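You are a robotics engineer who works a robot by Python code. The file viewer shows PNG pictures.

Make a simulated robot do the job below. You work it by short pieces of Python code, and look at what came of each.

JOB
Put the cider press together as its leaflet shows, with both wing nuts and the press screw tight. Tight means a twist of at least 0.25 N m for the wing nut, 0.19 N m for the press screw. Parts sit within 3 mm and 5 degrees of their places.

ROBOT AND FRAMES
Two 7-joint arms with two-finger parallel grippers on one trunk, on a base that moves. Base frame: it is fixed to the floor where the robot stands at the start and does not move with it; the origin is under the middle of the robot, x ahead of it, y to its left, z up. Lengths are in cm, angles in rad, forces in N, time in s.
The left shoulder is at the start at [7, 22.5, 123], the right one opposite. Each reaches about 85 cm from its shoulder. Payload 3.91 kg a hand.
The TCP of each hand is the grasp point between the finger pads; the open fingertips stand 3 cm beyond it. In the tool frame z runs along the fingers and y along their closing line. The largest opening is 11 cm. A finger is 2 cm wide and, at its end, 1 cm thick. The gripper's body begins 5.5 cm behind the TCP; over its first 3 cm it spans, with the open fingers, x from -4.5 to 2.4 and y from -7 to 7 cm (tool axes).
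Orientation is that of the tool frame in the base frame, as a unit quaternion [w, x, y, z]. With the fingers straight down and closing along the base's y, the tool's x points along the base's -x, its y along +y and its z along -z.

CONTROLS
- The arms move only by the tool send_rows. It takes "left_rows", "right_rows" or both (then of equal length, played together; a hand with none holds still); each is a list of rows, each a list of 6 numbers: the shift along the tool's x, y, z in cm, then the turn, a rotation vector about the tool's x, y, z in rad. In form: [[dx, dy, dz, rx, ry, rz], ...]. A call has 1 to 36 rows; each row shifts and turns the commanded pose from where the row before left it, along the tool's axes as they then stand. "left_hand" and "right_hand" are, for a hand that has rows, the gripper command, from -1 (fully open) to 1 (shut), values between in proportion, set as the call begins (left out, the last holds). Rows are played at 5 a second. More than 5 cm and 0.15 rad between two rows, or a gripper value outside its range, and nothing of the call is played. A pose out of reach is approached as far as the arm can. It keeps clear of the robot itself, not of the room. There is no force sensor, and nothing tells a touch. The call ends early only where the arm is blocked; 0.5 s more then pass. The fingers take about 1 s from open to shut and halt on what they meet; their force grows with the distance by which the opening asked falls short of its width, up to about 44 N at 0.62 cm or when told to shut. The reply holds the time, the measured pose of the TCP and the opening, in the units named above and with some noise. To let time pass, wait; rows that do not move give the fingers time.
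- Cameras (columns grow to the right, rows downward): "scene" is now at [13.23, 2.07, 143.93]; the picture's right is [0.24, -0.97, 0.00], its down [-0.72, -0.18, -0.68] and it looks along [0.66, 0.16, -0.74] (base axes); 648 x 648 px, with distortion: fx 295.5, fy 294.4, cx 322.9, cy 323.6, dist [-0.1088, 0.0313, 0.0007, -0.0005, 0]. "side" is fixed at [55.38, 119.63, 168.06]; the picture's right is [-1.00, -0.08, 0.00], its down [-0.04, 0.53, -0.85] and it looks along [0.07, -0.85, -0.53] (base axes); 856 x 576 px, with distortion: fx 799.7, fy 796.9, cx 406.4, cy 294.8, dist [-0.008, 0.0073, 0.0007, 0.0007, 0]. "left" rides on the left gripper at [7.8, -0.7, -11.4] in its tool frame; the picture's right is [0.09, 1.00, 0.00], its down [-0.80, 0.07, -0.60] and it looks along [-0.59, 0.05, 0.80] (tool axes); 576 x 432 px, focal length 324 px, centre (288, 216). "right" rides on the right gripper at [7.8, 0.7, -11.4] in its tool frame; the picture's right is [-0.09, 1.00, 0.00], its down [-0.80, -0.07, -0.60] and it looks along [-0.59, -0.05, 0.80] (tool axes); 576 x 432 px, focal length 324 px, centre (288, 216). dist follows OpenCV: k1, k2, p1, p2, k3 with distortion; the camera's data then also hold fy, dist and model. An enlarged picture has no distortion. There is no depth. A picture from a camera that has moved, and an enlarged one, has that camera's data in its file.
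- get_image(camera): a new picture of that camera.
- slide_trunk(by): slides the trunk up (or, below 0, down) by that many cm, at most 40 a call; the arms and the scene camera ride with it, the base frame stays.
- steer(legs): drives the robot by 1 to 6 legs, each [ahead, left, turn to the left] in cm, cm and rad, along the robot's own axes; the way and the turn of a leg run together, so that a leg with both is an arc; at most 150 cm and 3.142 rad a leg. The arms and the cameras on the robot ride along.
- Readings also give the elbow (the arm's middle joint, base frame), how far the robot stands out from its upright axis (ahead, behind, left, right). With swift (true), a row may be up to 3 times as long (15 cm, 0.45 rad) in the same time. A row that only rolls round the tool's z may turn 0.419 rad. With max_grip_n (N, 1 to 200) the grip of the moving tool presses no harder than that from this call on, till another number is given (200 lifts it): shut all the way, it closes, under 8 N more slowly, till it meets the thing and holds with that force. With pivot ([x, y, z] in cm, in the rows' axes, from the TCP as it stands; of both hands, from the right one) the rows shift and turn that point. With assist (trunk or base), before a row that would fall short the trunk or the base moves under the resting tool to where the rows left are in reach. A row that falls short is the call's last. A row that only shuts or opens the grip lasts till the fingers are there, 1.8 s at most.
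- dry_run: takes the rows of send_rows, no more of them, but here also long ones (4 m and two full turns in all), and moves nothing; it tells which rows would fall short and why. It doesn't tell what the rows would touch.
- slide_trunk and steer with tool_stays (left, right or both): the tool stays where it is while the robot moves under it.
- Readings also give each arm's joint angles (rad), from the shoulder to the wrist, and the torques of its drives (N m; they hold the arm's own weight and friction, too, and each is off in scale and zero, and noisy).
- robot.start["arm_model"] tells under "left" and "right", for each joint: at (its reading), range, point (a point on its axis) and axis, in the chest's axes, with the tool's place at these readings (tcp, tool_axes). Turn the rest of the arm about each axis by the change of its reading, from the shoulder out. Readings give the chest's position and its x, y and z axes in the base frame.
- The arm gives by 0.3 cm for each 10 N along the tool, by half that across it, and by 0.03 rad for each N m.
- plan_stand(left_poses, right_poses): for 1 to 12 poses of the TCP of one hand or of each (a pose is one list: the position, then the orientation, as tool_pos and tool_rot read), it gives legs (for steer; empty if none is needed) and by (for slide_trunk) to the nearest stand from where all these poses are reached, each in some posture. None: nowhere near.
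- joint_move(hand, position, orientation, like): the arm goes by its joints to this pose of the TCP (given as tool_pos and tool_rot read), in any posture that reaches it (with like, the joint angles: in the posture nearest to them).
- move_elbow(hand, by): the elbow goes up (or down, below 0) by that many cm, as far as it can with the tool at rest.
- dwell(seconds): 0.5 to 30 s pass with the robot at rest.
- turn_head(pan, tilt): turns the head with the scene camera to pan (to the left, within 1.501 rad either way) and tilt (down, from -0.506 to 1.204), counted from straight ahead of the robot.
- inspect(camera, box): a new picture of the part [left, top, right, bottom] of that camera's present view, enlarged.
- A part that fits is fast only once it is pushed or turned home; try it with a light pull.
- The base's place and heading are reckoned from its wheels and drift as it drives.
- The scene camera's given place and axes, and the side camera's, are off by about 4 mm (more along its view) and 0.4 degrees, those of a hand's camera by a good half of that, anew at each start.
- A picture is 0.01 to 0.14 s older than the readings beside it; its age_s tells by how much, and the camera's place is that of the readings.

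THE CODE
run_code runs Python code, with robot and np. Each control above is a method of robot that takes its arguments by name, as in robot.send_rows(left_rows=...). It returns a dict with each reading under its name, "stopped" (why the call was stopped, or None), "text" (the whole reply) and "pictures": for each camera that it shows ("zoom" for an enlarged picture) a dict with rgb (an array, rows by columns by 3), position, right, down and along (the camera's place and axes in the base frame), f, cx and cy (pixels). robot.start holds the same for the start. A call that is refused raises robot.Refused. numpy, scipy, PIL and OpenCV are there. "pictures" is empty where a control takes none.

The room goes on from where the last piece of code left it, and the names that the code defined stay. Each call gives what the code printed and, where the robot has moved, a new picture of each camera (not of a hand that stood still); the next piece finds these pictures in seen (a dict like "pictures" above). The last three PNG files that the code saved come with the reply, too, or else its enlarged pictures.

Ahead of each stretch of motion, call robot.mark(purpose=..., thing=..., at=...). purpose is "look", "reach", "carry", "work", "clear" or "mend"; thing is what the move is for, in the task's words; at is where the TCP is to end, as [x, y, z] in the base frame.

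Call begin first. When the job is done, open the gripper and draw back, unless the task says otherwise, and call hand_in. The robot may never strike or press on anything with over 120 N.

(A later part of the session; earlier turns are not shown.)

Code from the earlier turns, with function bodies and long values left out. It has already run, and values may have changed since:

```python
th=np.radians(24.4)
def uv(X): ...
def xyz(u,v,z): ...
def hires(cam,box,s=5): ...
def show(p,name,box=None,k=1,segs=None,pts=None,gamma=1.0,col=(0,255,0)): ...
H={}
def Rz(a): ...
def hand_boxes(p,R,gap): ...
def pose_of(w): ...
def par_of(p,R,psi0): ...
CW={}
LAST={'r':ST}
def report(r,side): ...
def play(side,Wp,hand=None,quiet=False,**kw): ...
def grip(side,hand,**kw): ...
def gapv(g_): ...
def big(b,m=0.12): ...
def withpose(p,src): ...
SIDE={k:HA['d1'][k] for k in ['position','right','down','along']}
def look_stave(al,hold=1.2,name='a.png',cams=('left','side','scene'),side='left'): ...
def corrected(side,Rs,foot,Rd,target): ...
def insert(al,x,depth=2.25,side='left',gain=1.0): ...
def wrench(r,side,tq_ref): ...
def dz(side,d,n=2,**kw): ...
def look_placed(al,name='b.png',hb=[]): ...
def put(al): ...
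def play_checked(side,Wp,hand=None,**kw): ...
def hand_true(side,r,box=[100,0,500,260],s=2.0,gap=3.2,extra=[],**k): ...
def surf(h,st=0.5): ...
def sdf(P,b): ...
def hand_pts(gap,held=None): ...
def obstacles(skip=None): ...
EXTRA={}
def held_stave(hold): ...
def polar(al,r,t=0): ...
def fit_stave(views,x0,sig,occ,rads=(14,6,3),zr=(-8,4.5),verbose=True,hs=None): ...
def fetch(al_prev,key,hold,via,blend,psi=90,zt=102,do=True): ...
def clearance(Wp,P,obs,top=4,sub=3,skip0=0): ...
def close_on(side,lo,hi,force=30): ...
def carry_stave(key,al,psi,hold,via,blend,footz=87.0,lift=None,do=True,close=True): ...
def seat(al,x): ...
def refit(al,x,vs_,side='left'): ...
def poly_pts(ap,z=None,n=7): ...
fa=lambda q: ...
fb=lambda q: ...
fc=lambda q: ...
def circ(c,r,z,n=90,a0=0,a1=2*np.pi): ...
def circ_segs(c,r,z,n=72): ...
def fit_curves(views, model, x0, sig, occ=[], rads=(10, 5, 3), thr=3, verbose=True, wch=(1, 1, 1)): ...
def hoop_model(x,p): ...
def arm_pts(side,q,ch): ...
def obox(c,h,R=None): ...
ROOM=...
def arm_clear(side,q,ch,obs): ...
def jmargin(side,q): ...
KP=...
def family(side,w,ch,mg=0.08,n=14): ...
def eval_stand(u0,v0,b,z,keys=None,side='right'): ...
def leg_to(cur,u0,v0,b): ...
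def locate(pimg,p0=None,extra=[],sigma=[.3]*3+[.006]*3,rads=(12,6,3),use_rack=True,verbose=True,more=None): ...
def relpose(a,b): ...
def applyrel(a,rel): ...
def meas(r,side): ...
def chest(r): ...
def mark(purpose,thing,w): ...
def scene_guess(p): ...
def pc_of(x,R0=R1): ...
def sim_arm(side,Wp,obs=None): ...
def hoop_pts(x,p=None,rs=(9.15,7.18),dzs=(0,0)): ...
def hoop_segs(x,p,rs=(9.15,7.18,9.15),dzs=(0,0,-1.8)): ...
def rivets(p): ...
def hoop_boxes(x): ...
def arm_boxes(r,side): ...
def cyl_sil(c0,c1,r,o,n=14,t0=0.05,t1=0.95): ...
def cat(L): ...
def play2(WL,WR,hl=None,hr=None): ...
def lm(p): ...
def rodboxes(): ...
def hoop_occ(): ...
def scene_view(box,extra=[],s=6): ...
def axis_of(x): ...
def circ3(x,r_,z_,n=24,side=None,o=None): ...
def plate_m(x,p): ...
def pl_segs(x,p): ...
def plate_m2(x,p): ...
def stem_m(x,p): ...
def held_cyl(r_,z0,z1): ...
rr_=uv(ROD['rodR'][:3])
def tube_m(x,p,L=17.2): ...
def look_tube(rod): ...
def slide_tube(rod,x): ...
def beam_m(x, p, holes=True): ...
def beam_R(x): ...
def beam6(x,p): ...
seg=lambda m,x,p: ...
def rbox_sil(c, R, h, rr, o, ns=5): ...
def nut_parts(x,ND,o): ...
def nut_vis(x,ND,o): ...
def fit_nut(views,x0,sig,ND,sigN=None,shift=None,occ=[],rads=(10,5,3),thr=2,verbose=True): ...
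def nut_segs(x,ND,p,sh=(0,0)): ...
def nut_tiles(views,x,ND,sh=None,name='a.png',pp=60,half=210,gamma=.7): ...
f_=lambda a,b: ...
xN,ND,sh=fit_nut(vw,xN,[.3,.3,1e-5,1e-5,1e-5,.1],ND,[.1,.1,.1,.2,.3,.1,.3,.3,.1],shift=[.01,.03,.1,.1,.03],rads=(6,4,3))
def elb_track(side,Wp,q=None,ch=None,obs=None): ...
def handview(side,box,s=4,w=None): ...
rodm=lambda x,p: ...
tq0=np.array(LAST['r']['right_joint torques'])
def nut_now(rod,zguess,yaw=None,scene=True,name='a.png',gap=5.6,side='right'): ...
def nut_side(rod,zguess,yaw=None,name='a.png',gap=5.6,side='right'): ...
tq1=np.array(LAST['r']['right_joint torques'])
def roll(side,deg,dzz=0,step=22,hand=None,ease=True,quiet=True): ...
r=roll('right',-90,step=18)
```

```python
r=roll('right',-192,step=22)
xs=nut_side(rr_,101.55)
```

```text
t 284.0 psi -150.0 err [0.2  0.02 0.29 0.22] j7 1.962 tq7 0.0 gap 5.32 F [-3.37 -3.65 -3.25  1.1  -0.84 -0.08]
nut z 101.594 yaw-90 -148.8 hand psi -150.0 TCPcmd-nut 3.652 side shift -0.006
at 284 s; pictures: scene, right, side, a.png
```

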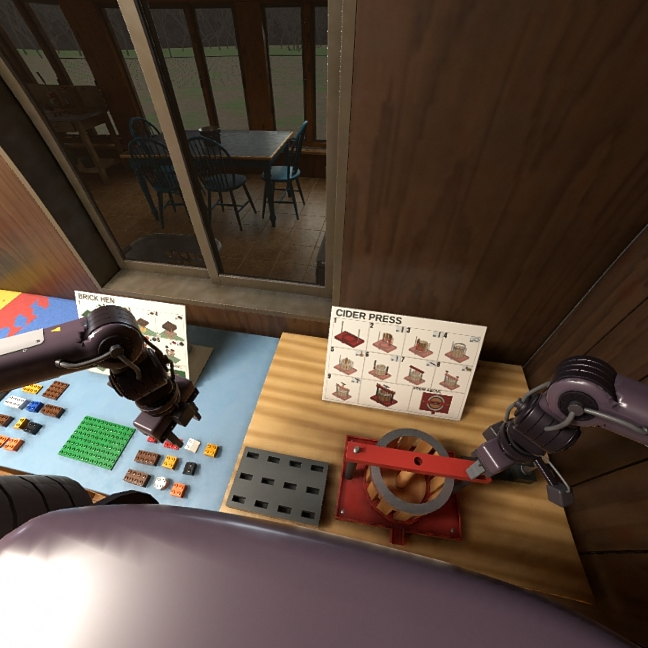

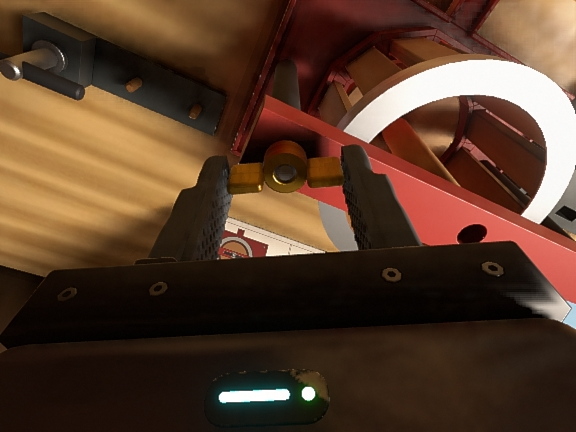

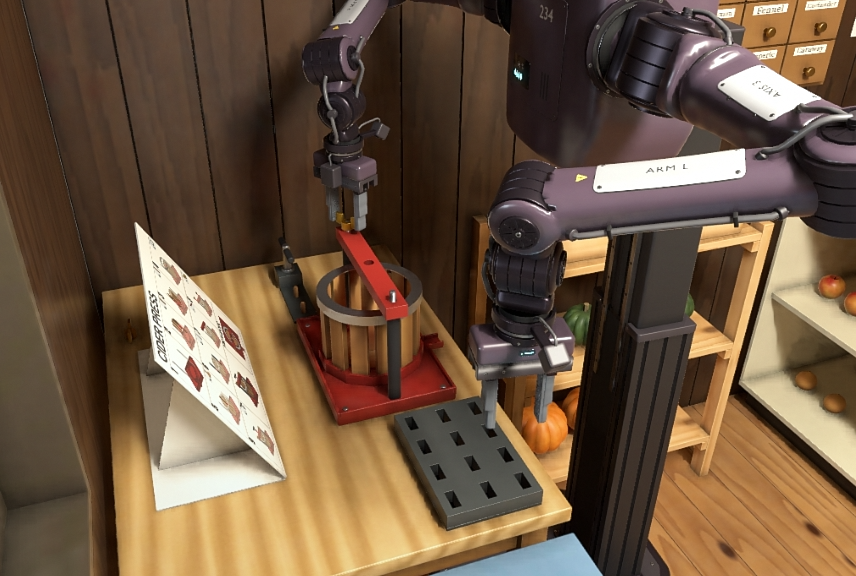

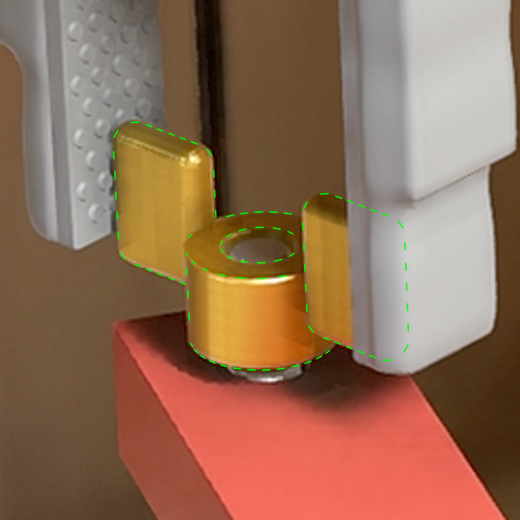

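```python
print(LAST['r']["right joints allow a turn about the tool's z of"], LAST['r']['right_joint angles'])
for tot in [(-66,),(-72,),(-80,),(-70,360),(-66,360),(-75,360)]:
    rows=[]
    for d in tot:
        n=int(np.ceil(abs(d)/23)); rows+=[[0,0,0,0,0,-np.radians(d)/n]]*n
    print(tot,robot.dry_run(right_rows=rows)['text'][:400])
ch=chest(LAST['r'])
for q in family('right',CW['right'],ch): print(q.round(2),uv(arm_pts('right',q,ch)[0][3]).round(0))
```

```text
[1.047, -5.061] [1.473, 1.138, -1.838, 2.133, -1.286, -0.225, 1.962]
(-66,) every row is in reach
(-72,) right hand would fall short: row 4 (row 4: joint 5, 7 at its end (1 is at the shoulder); short by 0.2 cm and 0.14 rad; another posture of the arm reaches the last pose; with assist the robot looks for a place from which the rows are in reach)
(-80,) right hand would fall short: row 4 (row 4: joint 5, 7 at its end (1 is at the shoulder); short by 0.1 cm and 0.279 rad; another posture of the arm reaches the last pose; with assist the robot looks for a place from which the rows are in reach)
(-70, 360) right hand would fall short: row 4 (row 4: joint 5, 7 at its end (1 is at the shoulder); short by 0.2 cm and 0.105 rad; another posture of the arm reaches the last pose; with assist the robot looks for a place from which the rows are in reach)
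(-66, 360) every row is in reach
(-75, 360) right hand would fall short: row 4, 5 (row 4: joint 5, 7 at its end (1 is at the shoulder); short by 0.1 cm and 0.192 rad; another posture of the arm reaches the last pose; with assist the robot looks for a place from which the rows are in reach)
[ 1.93  0.98 -2.41  2.15 -1.01 -0.11  2.05] [ 54. -61. 147.]
[ 1.85  1.03 -2.31  2.15 -1.07 -0.14  2.03] [ 53. -62. 145.]
[ 1.77  1.06 -2.21  2.14 -1.13 -0.16  2.01] [ 53. -62. 144.]
[ 1.68  1.09 -2.1   2.13 -1.18 -0.18  1.99] [ 52. -62. 143.]
[ 1.59  1.11 -1.99  2.13 -1.22 -0.2   1.98] [ 52. -63. 142.]
[ 1.5   1.12 -1.89  2.12 -1.26 -0.22  1.97] [ 51. -63. 140.]
[ 1.41  1.14 -1.78  2.12 -1.3  -0.24  1.95] [ 51. -63. 139.]
[ 1.32  1.14 -1.67  2.11 -1.34 -0.26  1.94] [ 51. -63. 138.]
[ 1.22  1.14 -1.56  2.11 -1.38 -0.28  1.93] [ 50. -63. 137.]
at 284 s; pictures: scene, side
```

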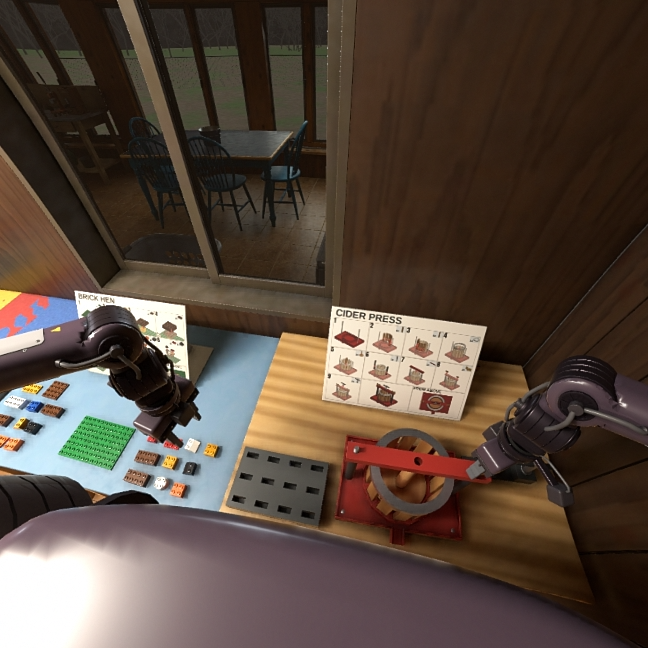

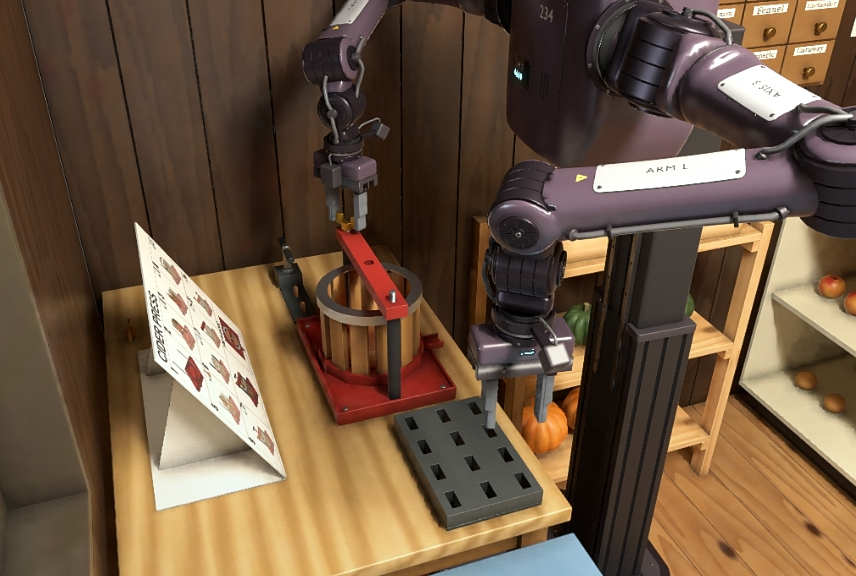

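```python
def nut_in_hand(z,yaw=None,name=None,side='right'):
    ph=handview(side,[200,105,376,237],3); pT,RT=pose_of(CW[side]); g=LAST['r'][side+'_finger_gap']
    x0=np.r_[pT[:2],z,0,0,th+np.radians(CW[side][3]+90 if yaw is None else yaw)]
    x,_,_=fit_nut([ph],x0,[.3,.3,.3,1e-5,1e-5,.1],ND,rads=(16,8,4),occ=hand_boxes(pT,RT,g+.3)[:2],verbose=False)
    l=RT.T@(x[:3]-pT); print('  nut in tool',l,'uv off',uv(x[:3]-pT)[:2],'yaw rel',round(np.degrees(x[5]-th)-90-CW[side][3],1))
    if name: show(ph,name,segs=nut_segs(x,ND,ph),gamma=.7)
    return x
def release(side,g):
    r=grip(side,gapv(g),quiet=True); n=0
    while r[side+'_finger_gap']<g-0.3 and n<2: r=robot.dwell(seconds=0.5); LAST['r']=r; n+=1
    assert r[side+'_finger_gap']>g-0.3
    return r
nut_in_hand(101.5)
mark('work','wing nut',CW['right'])
r=release('right',6.6); report(r,'right')
nut_in_hand(101.65)
r=roll('right',181,step=23)
nut_in_hand(101.65,name='b.png')
xs=nut_side(rr_,101.58,gap=6.9)
```

```text
nut in tool [ 0.097 -0.013  3.706] uv off [-0.078 -0.06 ] yaw rel 0.3
right t 285.0 stop None meas [  66.707  -40.329  105.17  -149.782    0.152    0.206] err [ 0.085  0.064 -0.076  0.218  0.152  0.206] gap 6.59 q [ 1.47  1.14 -1.84  2.13 -1.28 -0.23  1.96] elb [ 50. -63. 140.] chest z 142.05
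  nut in tool [ 0.017 -0.053  3.53 ] uv off [ 0.011 -0.055] yaw rel 0.1
t 287.8 psi 31.0 err [ 0.09  0.01 -0.09  0.09] j7 -1.176 tq7 -0.01 gap 6.59 F [-4.79 -3.37  1.52  0.91 -1.12 -0.07]
  nut in tool [ 0.055 -0.044  3.579] uv off [0.025 0.066] yaw rel -0.6
nut z 101.594 yaw-90 30.7 hand psi 31.0 TCPcmd-nut 3.652 side shift -0.006
at 288 s; pictures: scene, right, side, b.png, a.png
```

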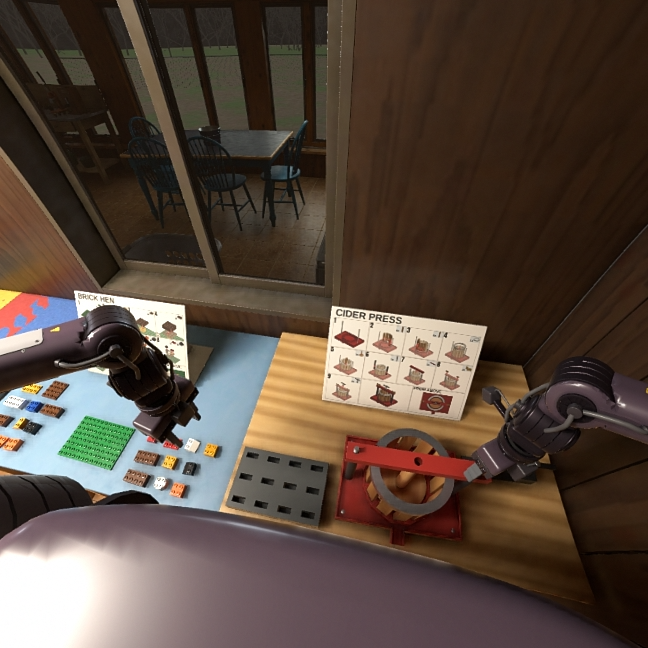

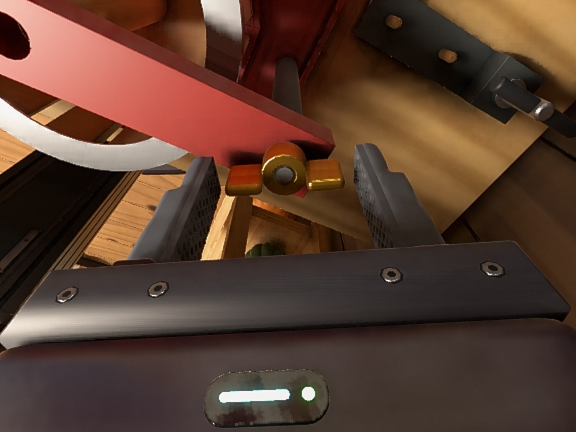

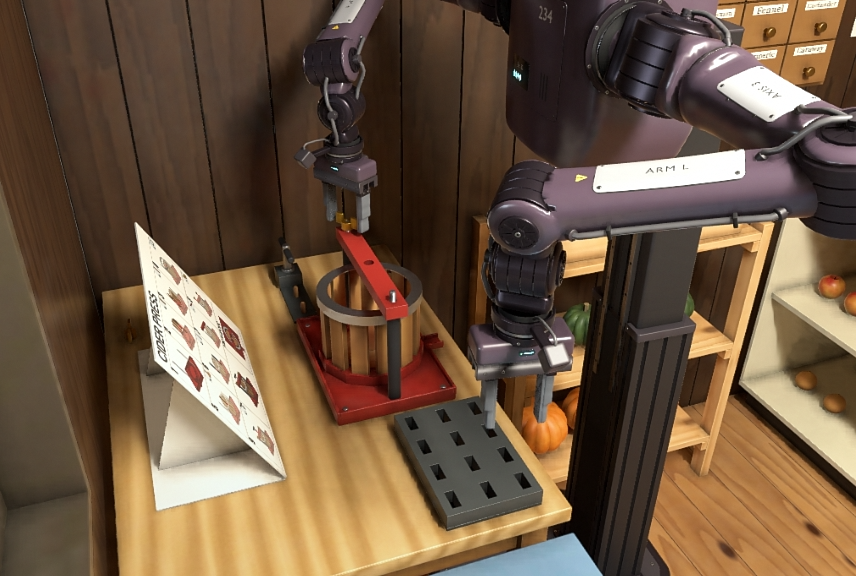

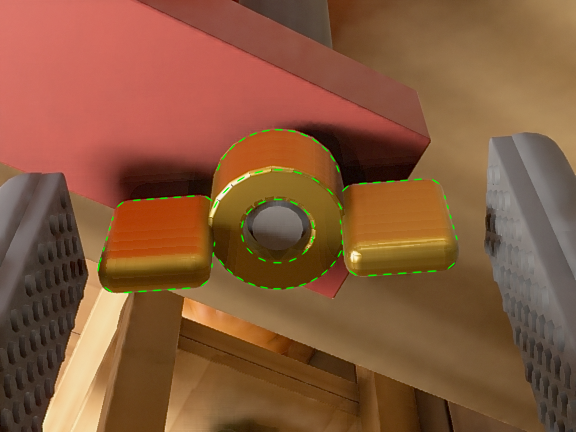

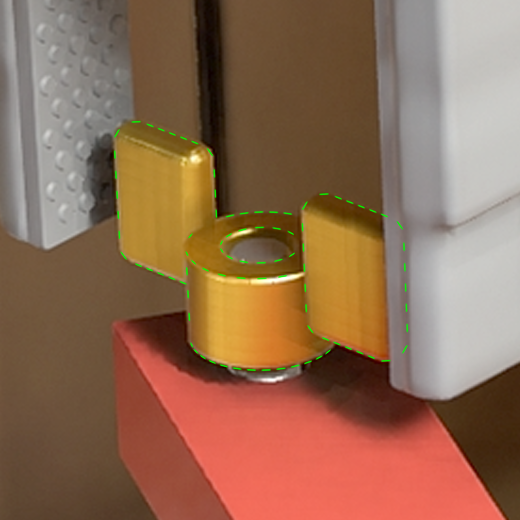

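```python
zn=101.594
for k in range(4):
    mark('work','wing nut',CW['right'])
    if k:
        release('right',6.6); roll('right',180,step=23)
    close_on('right',5.0,5.6,200)
    r=roll('right',-180,step=23)
    xs=nut_side(rr_,zn-.075); zn=xs[2]
    if abs(r['right_joint torques'][6])>0.18: break
```

```text
grip: gap 5.32 after 1.3 s
t 291.3 psi -149.0 err [ 0.26  0.11 -0.21 -0.12] j7 1.948 tq7 -0.03 gap 5.32 F [-7.82 -9.32  8.11  1.57 -1.39 -0.05]
nut z 101.525 yaw-90 -148.7 hand psi -149.0 TCPcmd-nut 3.721 side shift -0.008
t 294.4 psi 31.0 err [0.19 0.01 0.03 0.24] j7 -1.182 tq7 -0.07 gap 6.6 F [-2.86 -3.28  1.76  0.94 -0.58 -0.02]
grip: gap 5.32 after 1.2 s
t 297.8 psi -149.0 err [ 0.11 -0.08 -0.11 -0.27] j7 1.951 tq7 0.01 gap 5.32 F [-7.47 -7.81  6.94  1.33 -1.38 -0.09]
nut z 101.449 yaw-90 -150.1 hand psi -149.0 TCPcmd-nut 3.797 side shift -0.005
t 300.9 psi 31.0 err [ 0.14 -0.21 -0.14  0.24] j7 -1.190 tq7 -0.06 gap 6.6 F [-4.76 -3.28  1.19  0.91 -1.15 -0.02]
grip: gap 5.28 after 1.1 s
t 304.3 psi -149.0 err [ 0.13  0.03  0.03 -0.27] j7 1.948 tq7 -0.03 gap 5.28 F [-7.93 -8.69  4.83  1.65 -1.57 -0.05]
nut z 101.382 yaw-90 -150.4 hand psi -149.0 TCPcmd-nut 3.864 side shift -0.005
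t 307.4 psi 31.0 err [ 0.17 -0.07 -0.04  0.14] j7 -1.185 tq7 -0.04 gap 6.58 F [-4.8  -3.56  3.04  0.88 -1.03 -0.04]
grip: gap 5.31 after 1.1 s
t 310.7 psi -149.0 err [ 0.08 -0.05 -0.06 -0.17] j7 1.943 tq7 -0.03 gap 5.31 F [-7.34 -7.46  4.92  1.11 -1.44 -0.05]
nut z 101.311 yaw-90 -149.7 hand psi -149.0 TCPcmd-nut 3.935 side shift -0.006
at 311 s; pictures: scene, right, side, a.png
```

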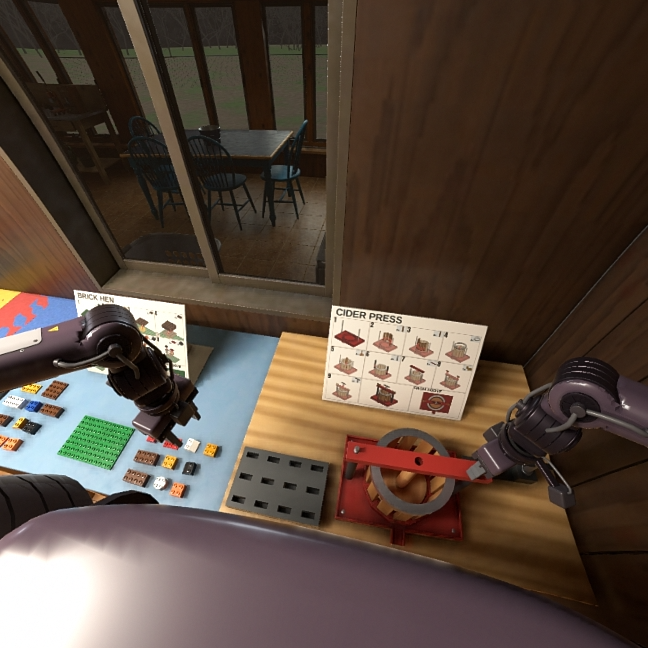

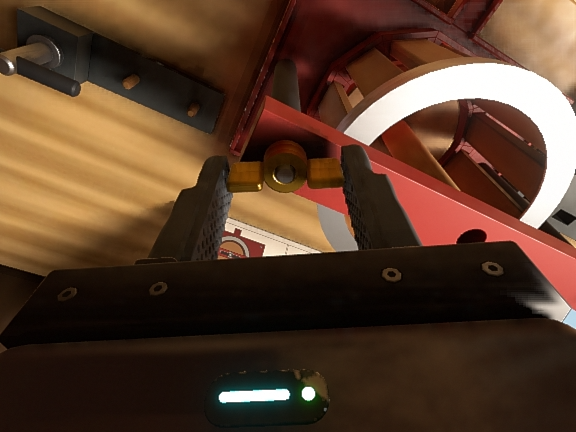

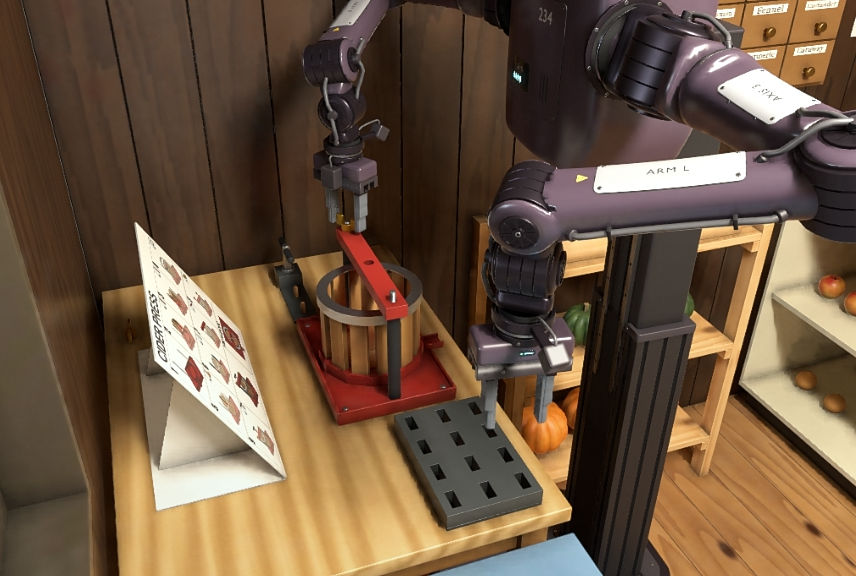

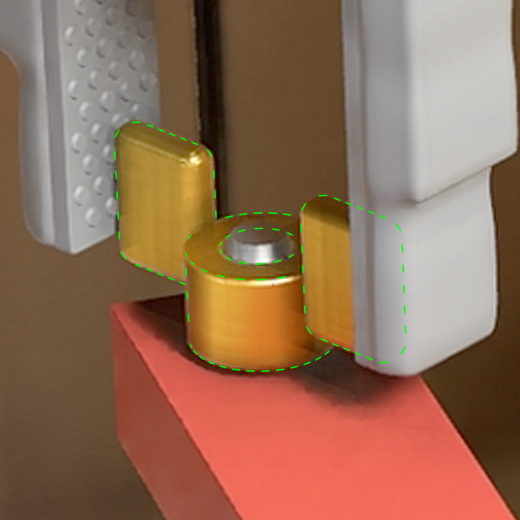

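```python
mark('work','wing nut',CW['right'])
release('right',6.6); roll('right',180,step=23); close_on('right',5.0,5.6,200)
r=roll('right',-180,step=23); xs=nut_side(rr_,zn-.075); zn=xs[2]
assert abs(r['right_joint torques'][6])<0.18
release('right',6.6); roll('right',180,step=23); close_on('right',5.0,5.6,18)
r=roll('right',-110,step=23); xs=nut_side(rr_,zn-.045); zn=xs[2]
nut_in_hand(zn+.08)
```

```text
t 313.8 psi 31.0 err [ 0.07 -0.01 -0.05  0.24] j7 -1.183 tq7 -0.07 gap 6.58 F [-1.85 -1.87  2.22  0.41 -0.23 -0.01]
grip: gap 5.29 after 1.2 s
t 317.2 psi -149.0 err [ 0.16  0.04 -0.09 -0.12] j7 1.944 tq7 -0.03 gap 5.29 F [-7.69 -9.21  5.03  1.78 -1.54 -0.05]
nut z 101.228 yaw-90 -151.0 hand psi -149.0 TCPcmd-nut 4.018 side shift -0.005
t 320.4 psi 31.0 err [ 0.05 -0.05  0.    0.14] j7 -1.176 tq7 -0.03 gap 6.6 F [-4.93 -3.8   4.71  0.9  -0.96 -0.05]
grip: gap 5.37 after 1.3 s
t 323.3 psi -79.0 err [ 0.02 -0.03 -0.05 -0.32] j7 0.735 tq7 -0.02 gap 5.37 F [-6.15 -4.3   3.85  0.78 -0.79 -0.06]
nut z 101.187 yaw-90 -82.4 hand psi -79.0 TCPcmd-nut 4.059 side shift 0.001
  nut in tool [-0.016 -0.007  3.921] uv off [0.004 0.017] yaw rel -3.4
at 323 s; pictures: scene, right, side, a.png
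```

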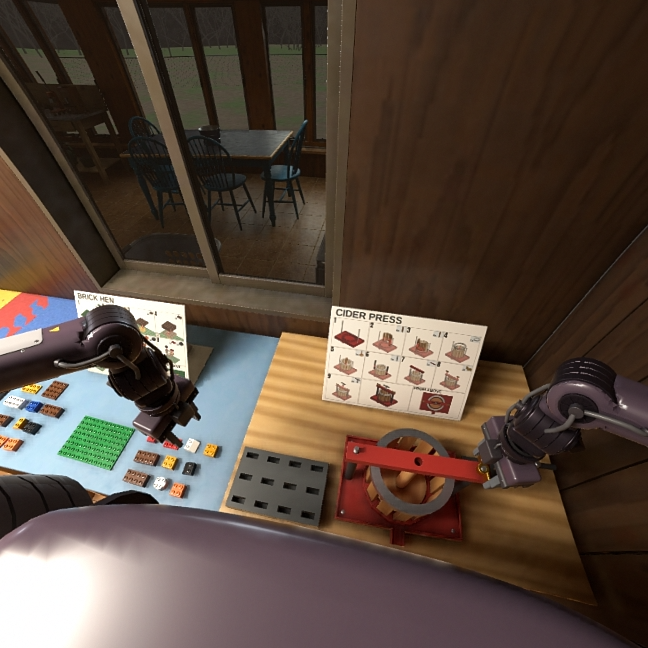

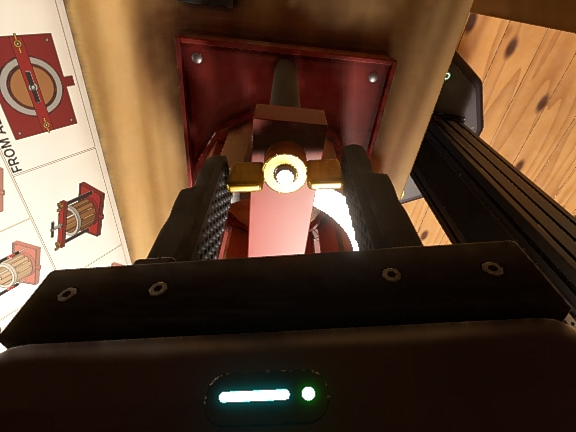

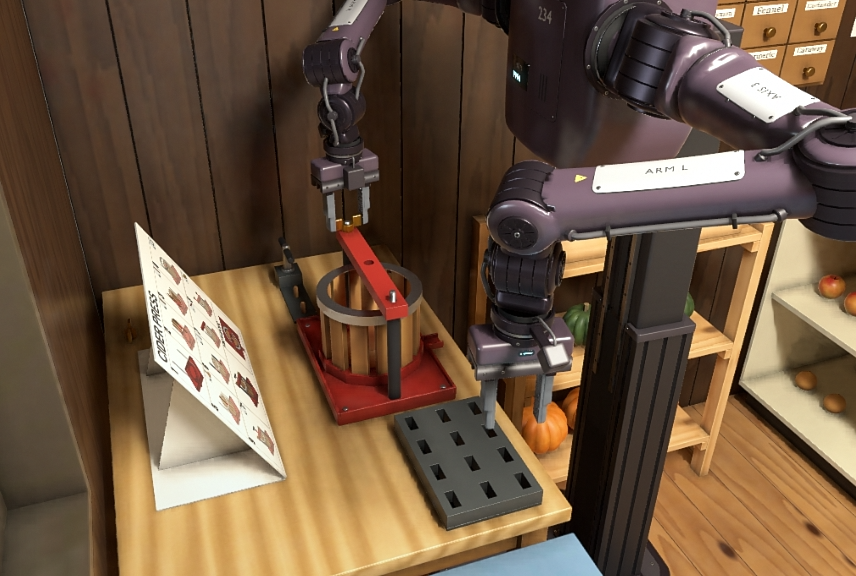

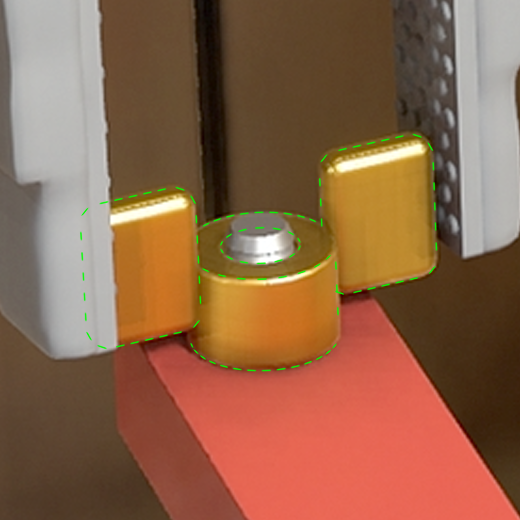

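```python
def feel(side,step,limit,thr,base=-0.02):
    while CW[side][3]+step>=limit-1e-6:
        r=roll(side,step,step=12,ease=False)
        if abs(r[side+'_joint torques'][6]-base)>thr: return True
    return False
mark('work','wing nut',CW['right'])
hit=feel('right',-17,-200,0.12)
xs=nut_side(rr_,101.14); nut_in_hand(101.22)
```

```text
t 324.1 psi -96.0 err [ 0.02 -0.03 -0.05 -0.22] j7 1.023 tq7 0.01 gap 5.37 F [-7.31 -6.39  7.26  0.85 -1.08 -0.09]
t 324.8 psi -113.0 err [ 0.24 -0.04 -0.14  0.09] j7 1.311 tq7 0.02 gap 5.37 F [-3.67 -6.33  7.84  0.89 -0.66 -0.1 ]
t 325.5 psi -130.0 err [ 0.23 -0.05 -0.15 -0.05] j7 1.609 tq7 0.0 gap 5.37 F [-4.09 -7.55  8.27  1.33 -0.96 -0.08]
t 326.2 psi -147.0 err [ 0.23 -0.03 -0.15 -0.07] j7 1.904 tq7 0.02 gap 5.37 F [-4.34 -7.98  8.08  1.41 -1.   -0.1 ]
t 327.0 psi -164.0 err [ 0.23 -0.03 -0.16  0.05] j7 2.197 tq7 -0.01 gap 5.37 F [-5.16 -8.33  8.16  1.45 -1.13 -0.07]
t 327.8 psi -181.0 err [ 0.23 -0.02 -0.17  0.03] j7 2.494 tq7 -0.03 gap 5.37 F [-6.15 -9.6   7.96  1.94 -1.49 -0.06]
t 328.5 psi -198.0 err [ 0.23 -0.02 -0.18 -0.08] j7 2.789 tq7 -0.02 gap 5.37 F [-7.52 -9.01  8.98  1.48 -1.41 -0.06]
nut z 101.177 yaw-90 -198.0 hand psi -198.0 TCPcmd-nut 4.069 side shift 0.000
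  nut in tool [ 0.018 -0.016  3.811] uv off [-0.022 -0.01 ] yaw rel -3.0
at 329 s; pictures: scene, right, side, a.png
```

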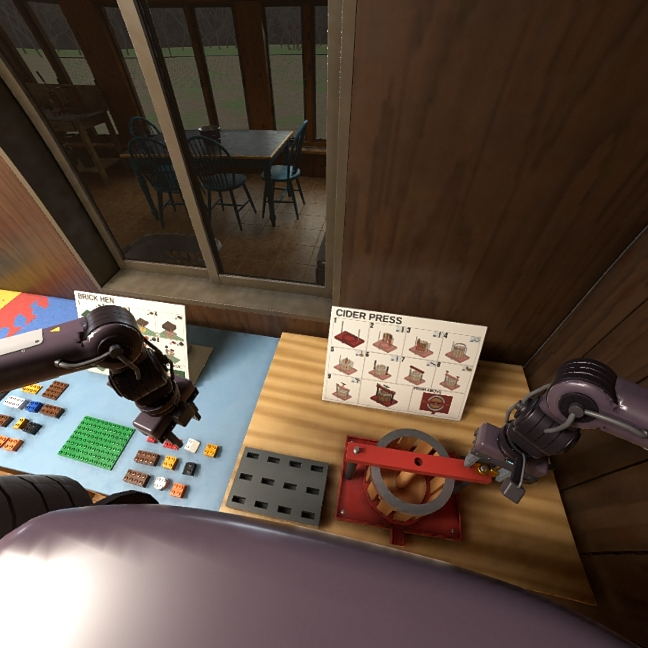

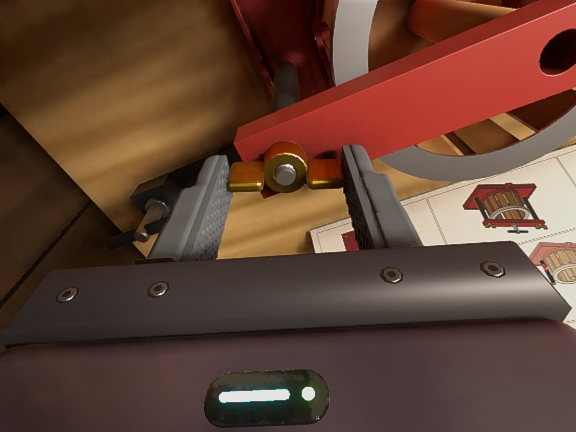

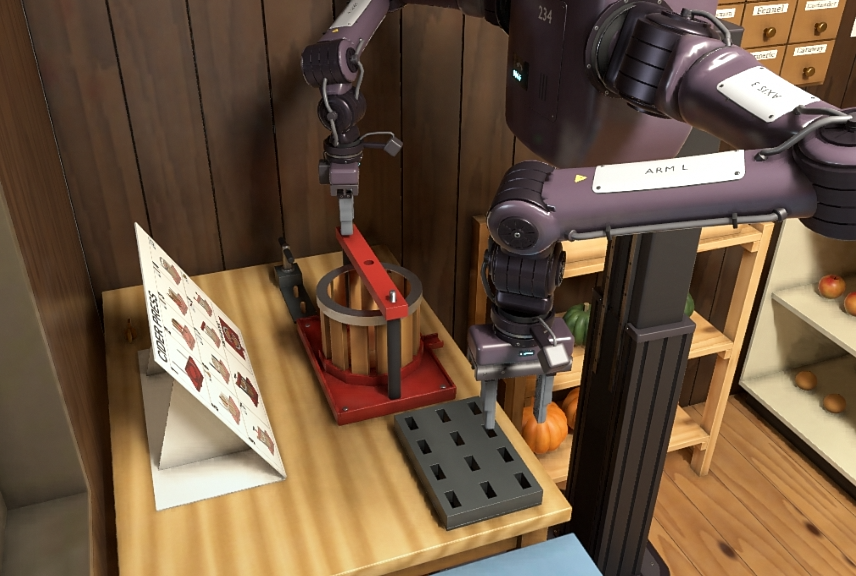

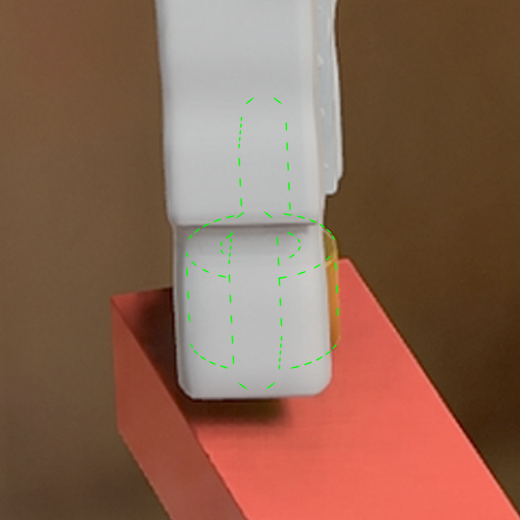

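```python
mark('work','wing nut',CW['right'])
release('right',6.6); roll('right',177,step=23); nut_in_hand(101.2); close_on('right',5.0,5.6,18)
hit=feel('right',-14,-110,0.12)
xs=nut_side(rr_,101.13); nut_in_hand(101.22)
```

```text
t 331.8 psi -21.0 err [ 0.13 -0.14 -0.02  0.28] j7 -0.286 tq7 -0.06 gap 6.63 F [-3.07 -2.47  2.22  0.59 -0.5  -0.02]
  nut in tool [ 0.004 -0.138  3.981] uv off [0.053 0.127] yaw rel -0.2
grip: gap 5.38 after 1.3 s
t 334.2 psi -35.0 err [ 0.19  0.13 -0.07 -0.18] j7 -0.028 tq7 -0.02 gap 5.38 F [-5.89 -3.51  1.04  0.74 -0.89 -0.06]
t 335.0 psi -49.0 err [ 0.17  0.11 -0.07 -0.22] j7 0.211 tq7 0.04 gap 5.38 F [-7.39 -3.2   0.92  0.6  -0.89 -0.12]
t 335.7 psi -63.0 err [ 0.17  0.1  -0.08  0.06] j7 0.445 tq7 0.16 gap 5.38 F [-6.39 -4.99  1.48  0.71 -0.56 -0.24]
nut z 101.134 yaw-90 -62.0 hand psi -63.0 TCPcmd-nut 4.112 side shift -0.003
  nut in tool [-0.057 -0.028  4.12 ] uv off [-0.001  0.064] yaw rel -0.7
at 336 s; pictures: scene, right, side, a.png
```

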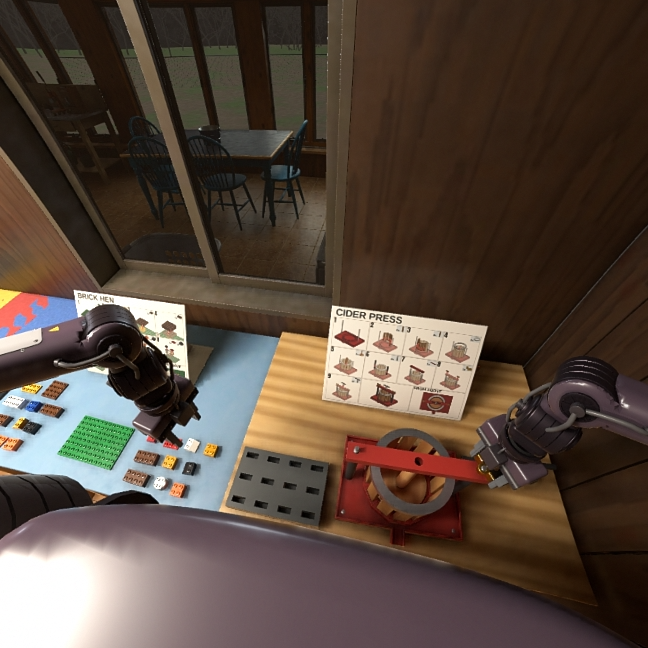

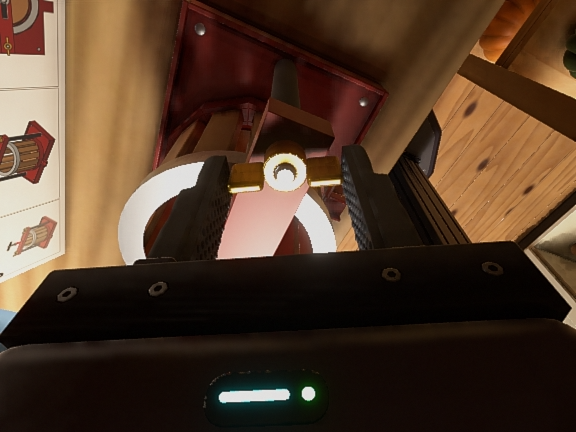

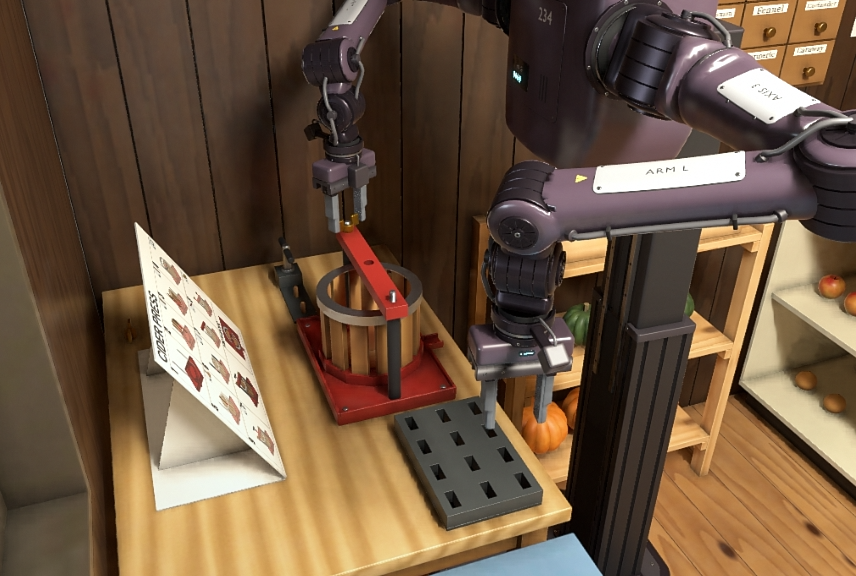

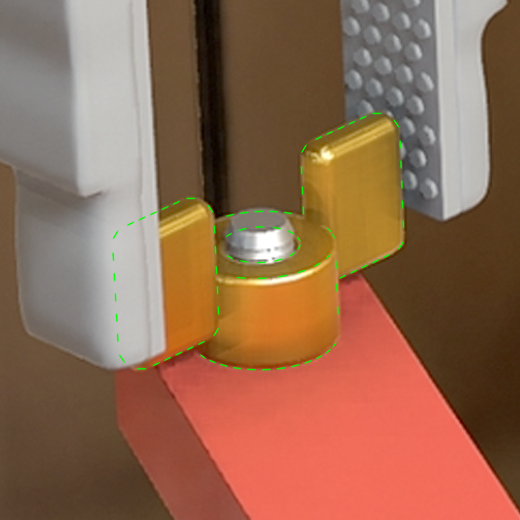

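```python
mark('work','wing nut',CW['right'])
hit=feel('right',-12,-112,0.37,base=-0.01)
xs=nut_side(rr_,101.13); nut_in_hand(101.22)
```

```text
t 336.3 psi -75.0 err [ 0.14  0.13 -0.09  0.65] j7 0.639 tq7 0.42 gap 5.31 F [-7.86 -5.93  3.61  1.13 -1.19 -0.51]
nut z 101.130 yaw-90 -72.1 hand psi -75.0 TCPcmd-nut 4.116 side shift 0.004
  nut in tool [-0.057 -0.01   4.173] uv off [-0.006  0.058] yaw rel 3.0
at 336 s; pictures: scene, right, side, a.png
```

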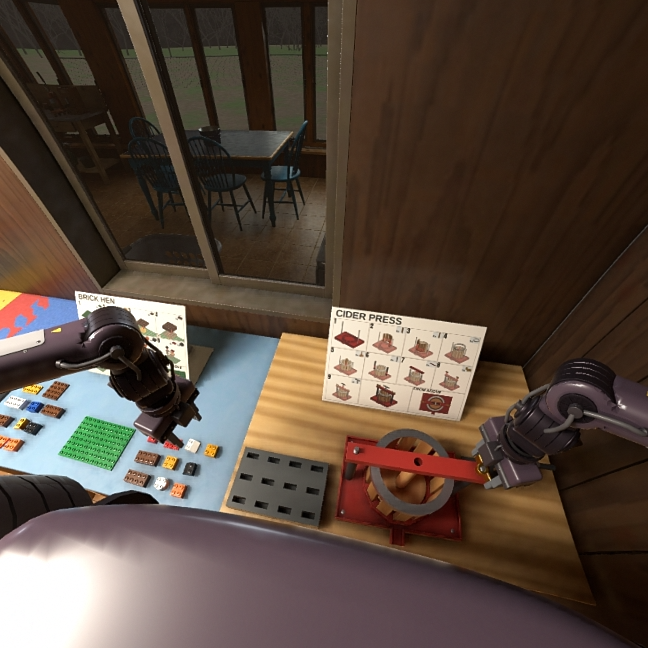

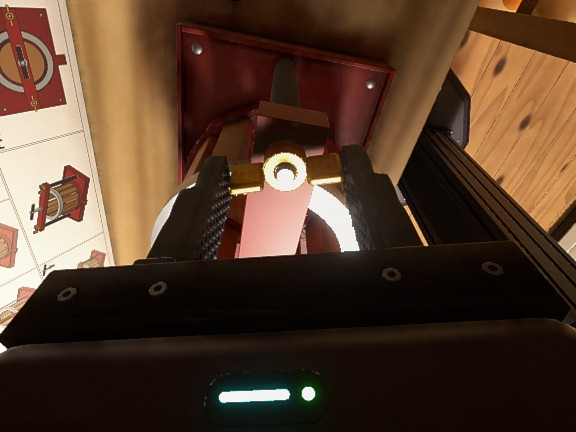

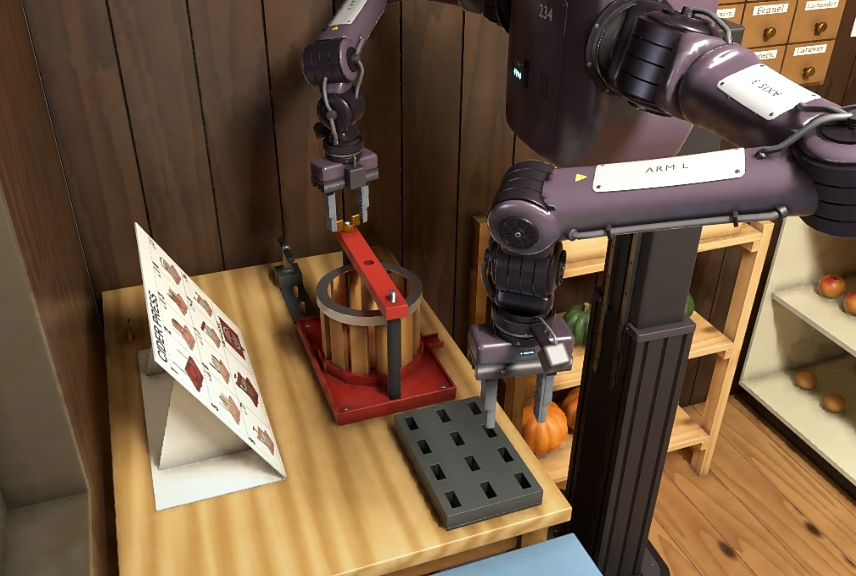

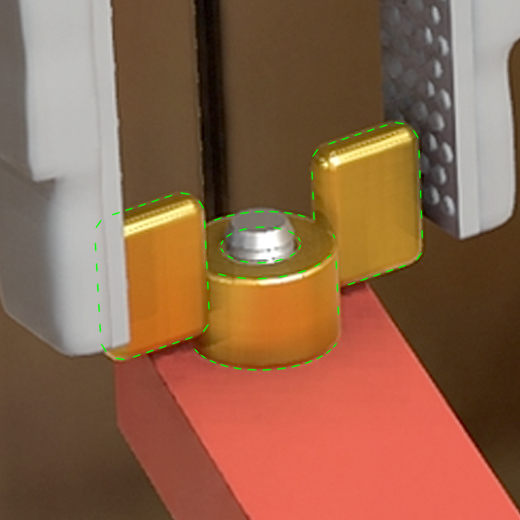

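```python
NUTR=xs.copy()
pf=withpose(hires('side',[70,285,212,381],6),SIDE); H['d12']=pf
xF=np.r_[xyz(107.77,-51.45,79.92),0,0,th+np.radians(90)]
vw=[pf,H['s3'],H['r4']]
def bright(p,g=0.55): return dict(p,rgb=(255*(p['rgb']/255.)**g).astype(np.uint8))
nut_tiles([bright(p) for p in vw],xF,ND,gamma=1)
for k in ['leaf','leafbase','strut','wallB','table','shelf','cab']:
    c,R,h=ROOM[k]; print(k,uv(c).round(1),h,(Rz(-th)@R).round(2).tolist())
def box_segs(b):
    c,R,h=b; S=[]
    for ax in range(3):
        j,k=(ax+1)%3,(ax+2)%3
        for sj in(-1,1):
            for sk in(-1,1):
                l=np.zeros(3); l[j]=sj*h[j]; l[k]=sk*h[k]; a=l.copy(); b_=l.copy(); a[ax]=-h[ax]; b_[ax]=h[ax]; S.append((c+R@a,c+R@b_))
    return S
pl=withpose(hires('side',[60,200,340,540],3),SIDE)
show(pl,'b.png',segs=sum([box_segs(ROOM[k]) for k in ['leaf','leafbase','strut']],[]),gamma=.7)
```

```text
leaf [ 95.4 -24.6  93.3] [ 0.25 21.2  15.2 ] [[0.86, 0.0, 0.5], [-0.0, 1.0, -0.0], [-0.5, 0.0, 0.86]]
leafbase [ 97.3 -24.6  80.1] [ 9.7  21.2   0.25] [[1.0, 0.0, 0.0], [0.0, 1.0, 0.0], [0.0, 0.0, 1.0]]
strut [ 99.  -24.6  88. ] [ 5.5 17.5  8. ] [[1.0, 0.0, 0.0], [0.0, 1.0, 0.0], [0.0, 0.0, 1.0]]
wallB [125.4  -0.  120. ] [ 10. 150. 120.] [[1.0, 0.0, 0.0], [0.0, 1.0, 0.0], [0.0, 0.0, 1.0]]
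table [ 81.1 -27.3  77. ] [31.5  43.5   2.95] [[1.0, 0.0, 0.0], [0.0, 1.0, 0.0], [0.0, 0.0, 1.0]]
shelf [ -6. -60.  46.] [33.5 14.3 47. ] [[1.0, 0.0, 0.0], [0.0, 1.0, 0.0], [0.0, 0.0, 1.0]]
cab [-25.  -64.5 140. ] [26.5  9.5 32. ] [[1.0, 0.0, 0.0], [0.0, 1.0, 0.0], [0.0, 0.0, 1.0]]
at 336 s; pictures: a.png, b.png
```

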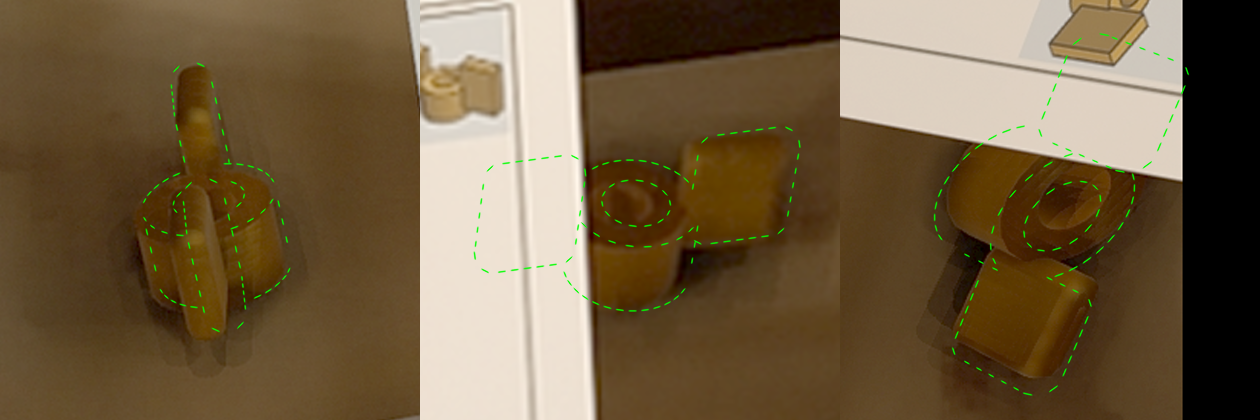

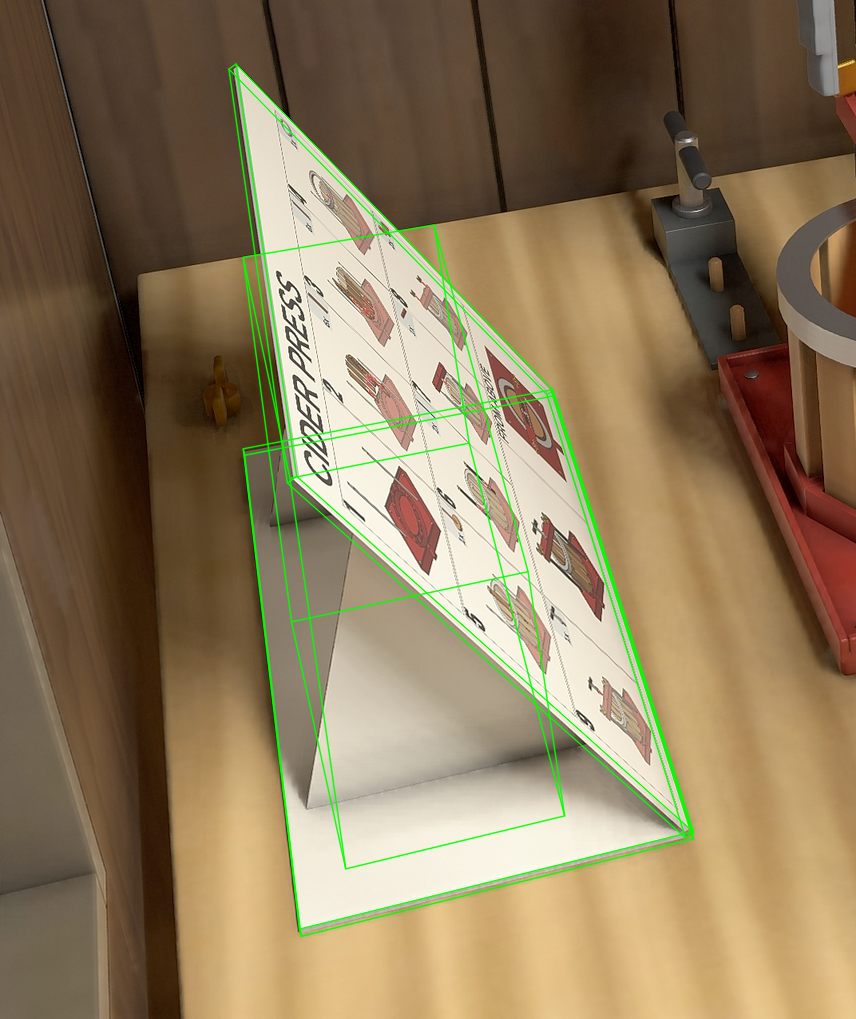

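```python
x0=np.r_[xyz(107.85,-51.2,79.92),0,0,th+np.radians(85)]
vb=[bright(p) for p in vw]
xF,_,sh=fit_nut(vb,x0,[.3,.3,1e-5,1e-5,1e-5,.2],ND,shift=[.01,.15,.15],occ=[big(ROOM['leaf'])],rads=(7,4,3),thr=1.5)
print(uv(xF[:3]),np.degrees(xF[5]-th)); nut_tiles(vb,xF,ND,sh,gamma=1)
NUT2=xF.copy(); n2=uv(xF[:3]); psiF=np.degrees(xF[5]-th)-90
ROOM['strut']=obox((99,-24.6,88),(7,13,8)); EXTRA['strut']=ROOM['strut']
print(KP)
```

```text
nut n [66, 35, 38] med 0.4 sd [0.015 0.022 0.003 0.01  0.01  0.032] shifts [-0.    -0.001 -0.035  0.023  0.014 -0.078]
[107.883 -51.227  79.92 ] 85.19020099966313
{'hoop': (85.4, -58.3, 83.1, 90), 'hoopP': (59.6, -23.4, 97.6, 60), 'hoopU': (59.6, -23.4, 108, 60), 'plate': (78.3, -0.2, 97, 0), 'plateU': (66.7, -27.4, 116, 0), 'slv': (74.7, -53.9, 98, 90), 'rodLU': (66.7, -14.7, 122, 90), 'rodRU': (66.7, -40.2, 122, 90), 'rodR': (66.7, -40.2, 100, 90), 'rodL': (66.7, -14.7, 100, 90), 'beam': (81.9, -28.6, 83.2, 90), 'nut': (60.3, -52, 84, 0), 'screw': (74.9, -60.8, 90, 90), 'far': (107.8, -51.45, 84, 180), 'a': (66.7, -40.2, 119.8, 90), 'b': (66.7, -40.2, 120, 180, 0, -15), 'c': (66.7, -40.2, 120, 180, 0, -25), 'd': (66.7, -40.2, 117, 90), 'bL': (66.7, -14.7, 120, 180, 0, -20), 'bS': (74.7, -53.9, 97, 180, 0, -20), 'bR': (66.7, -40.2, 98.5, 180, 0, -20), 'plateP': (66.7, -27.4, 98.5, 0)}
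at 336 s; pictures: a.png
```

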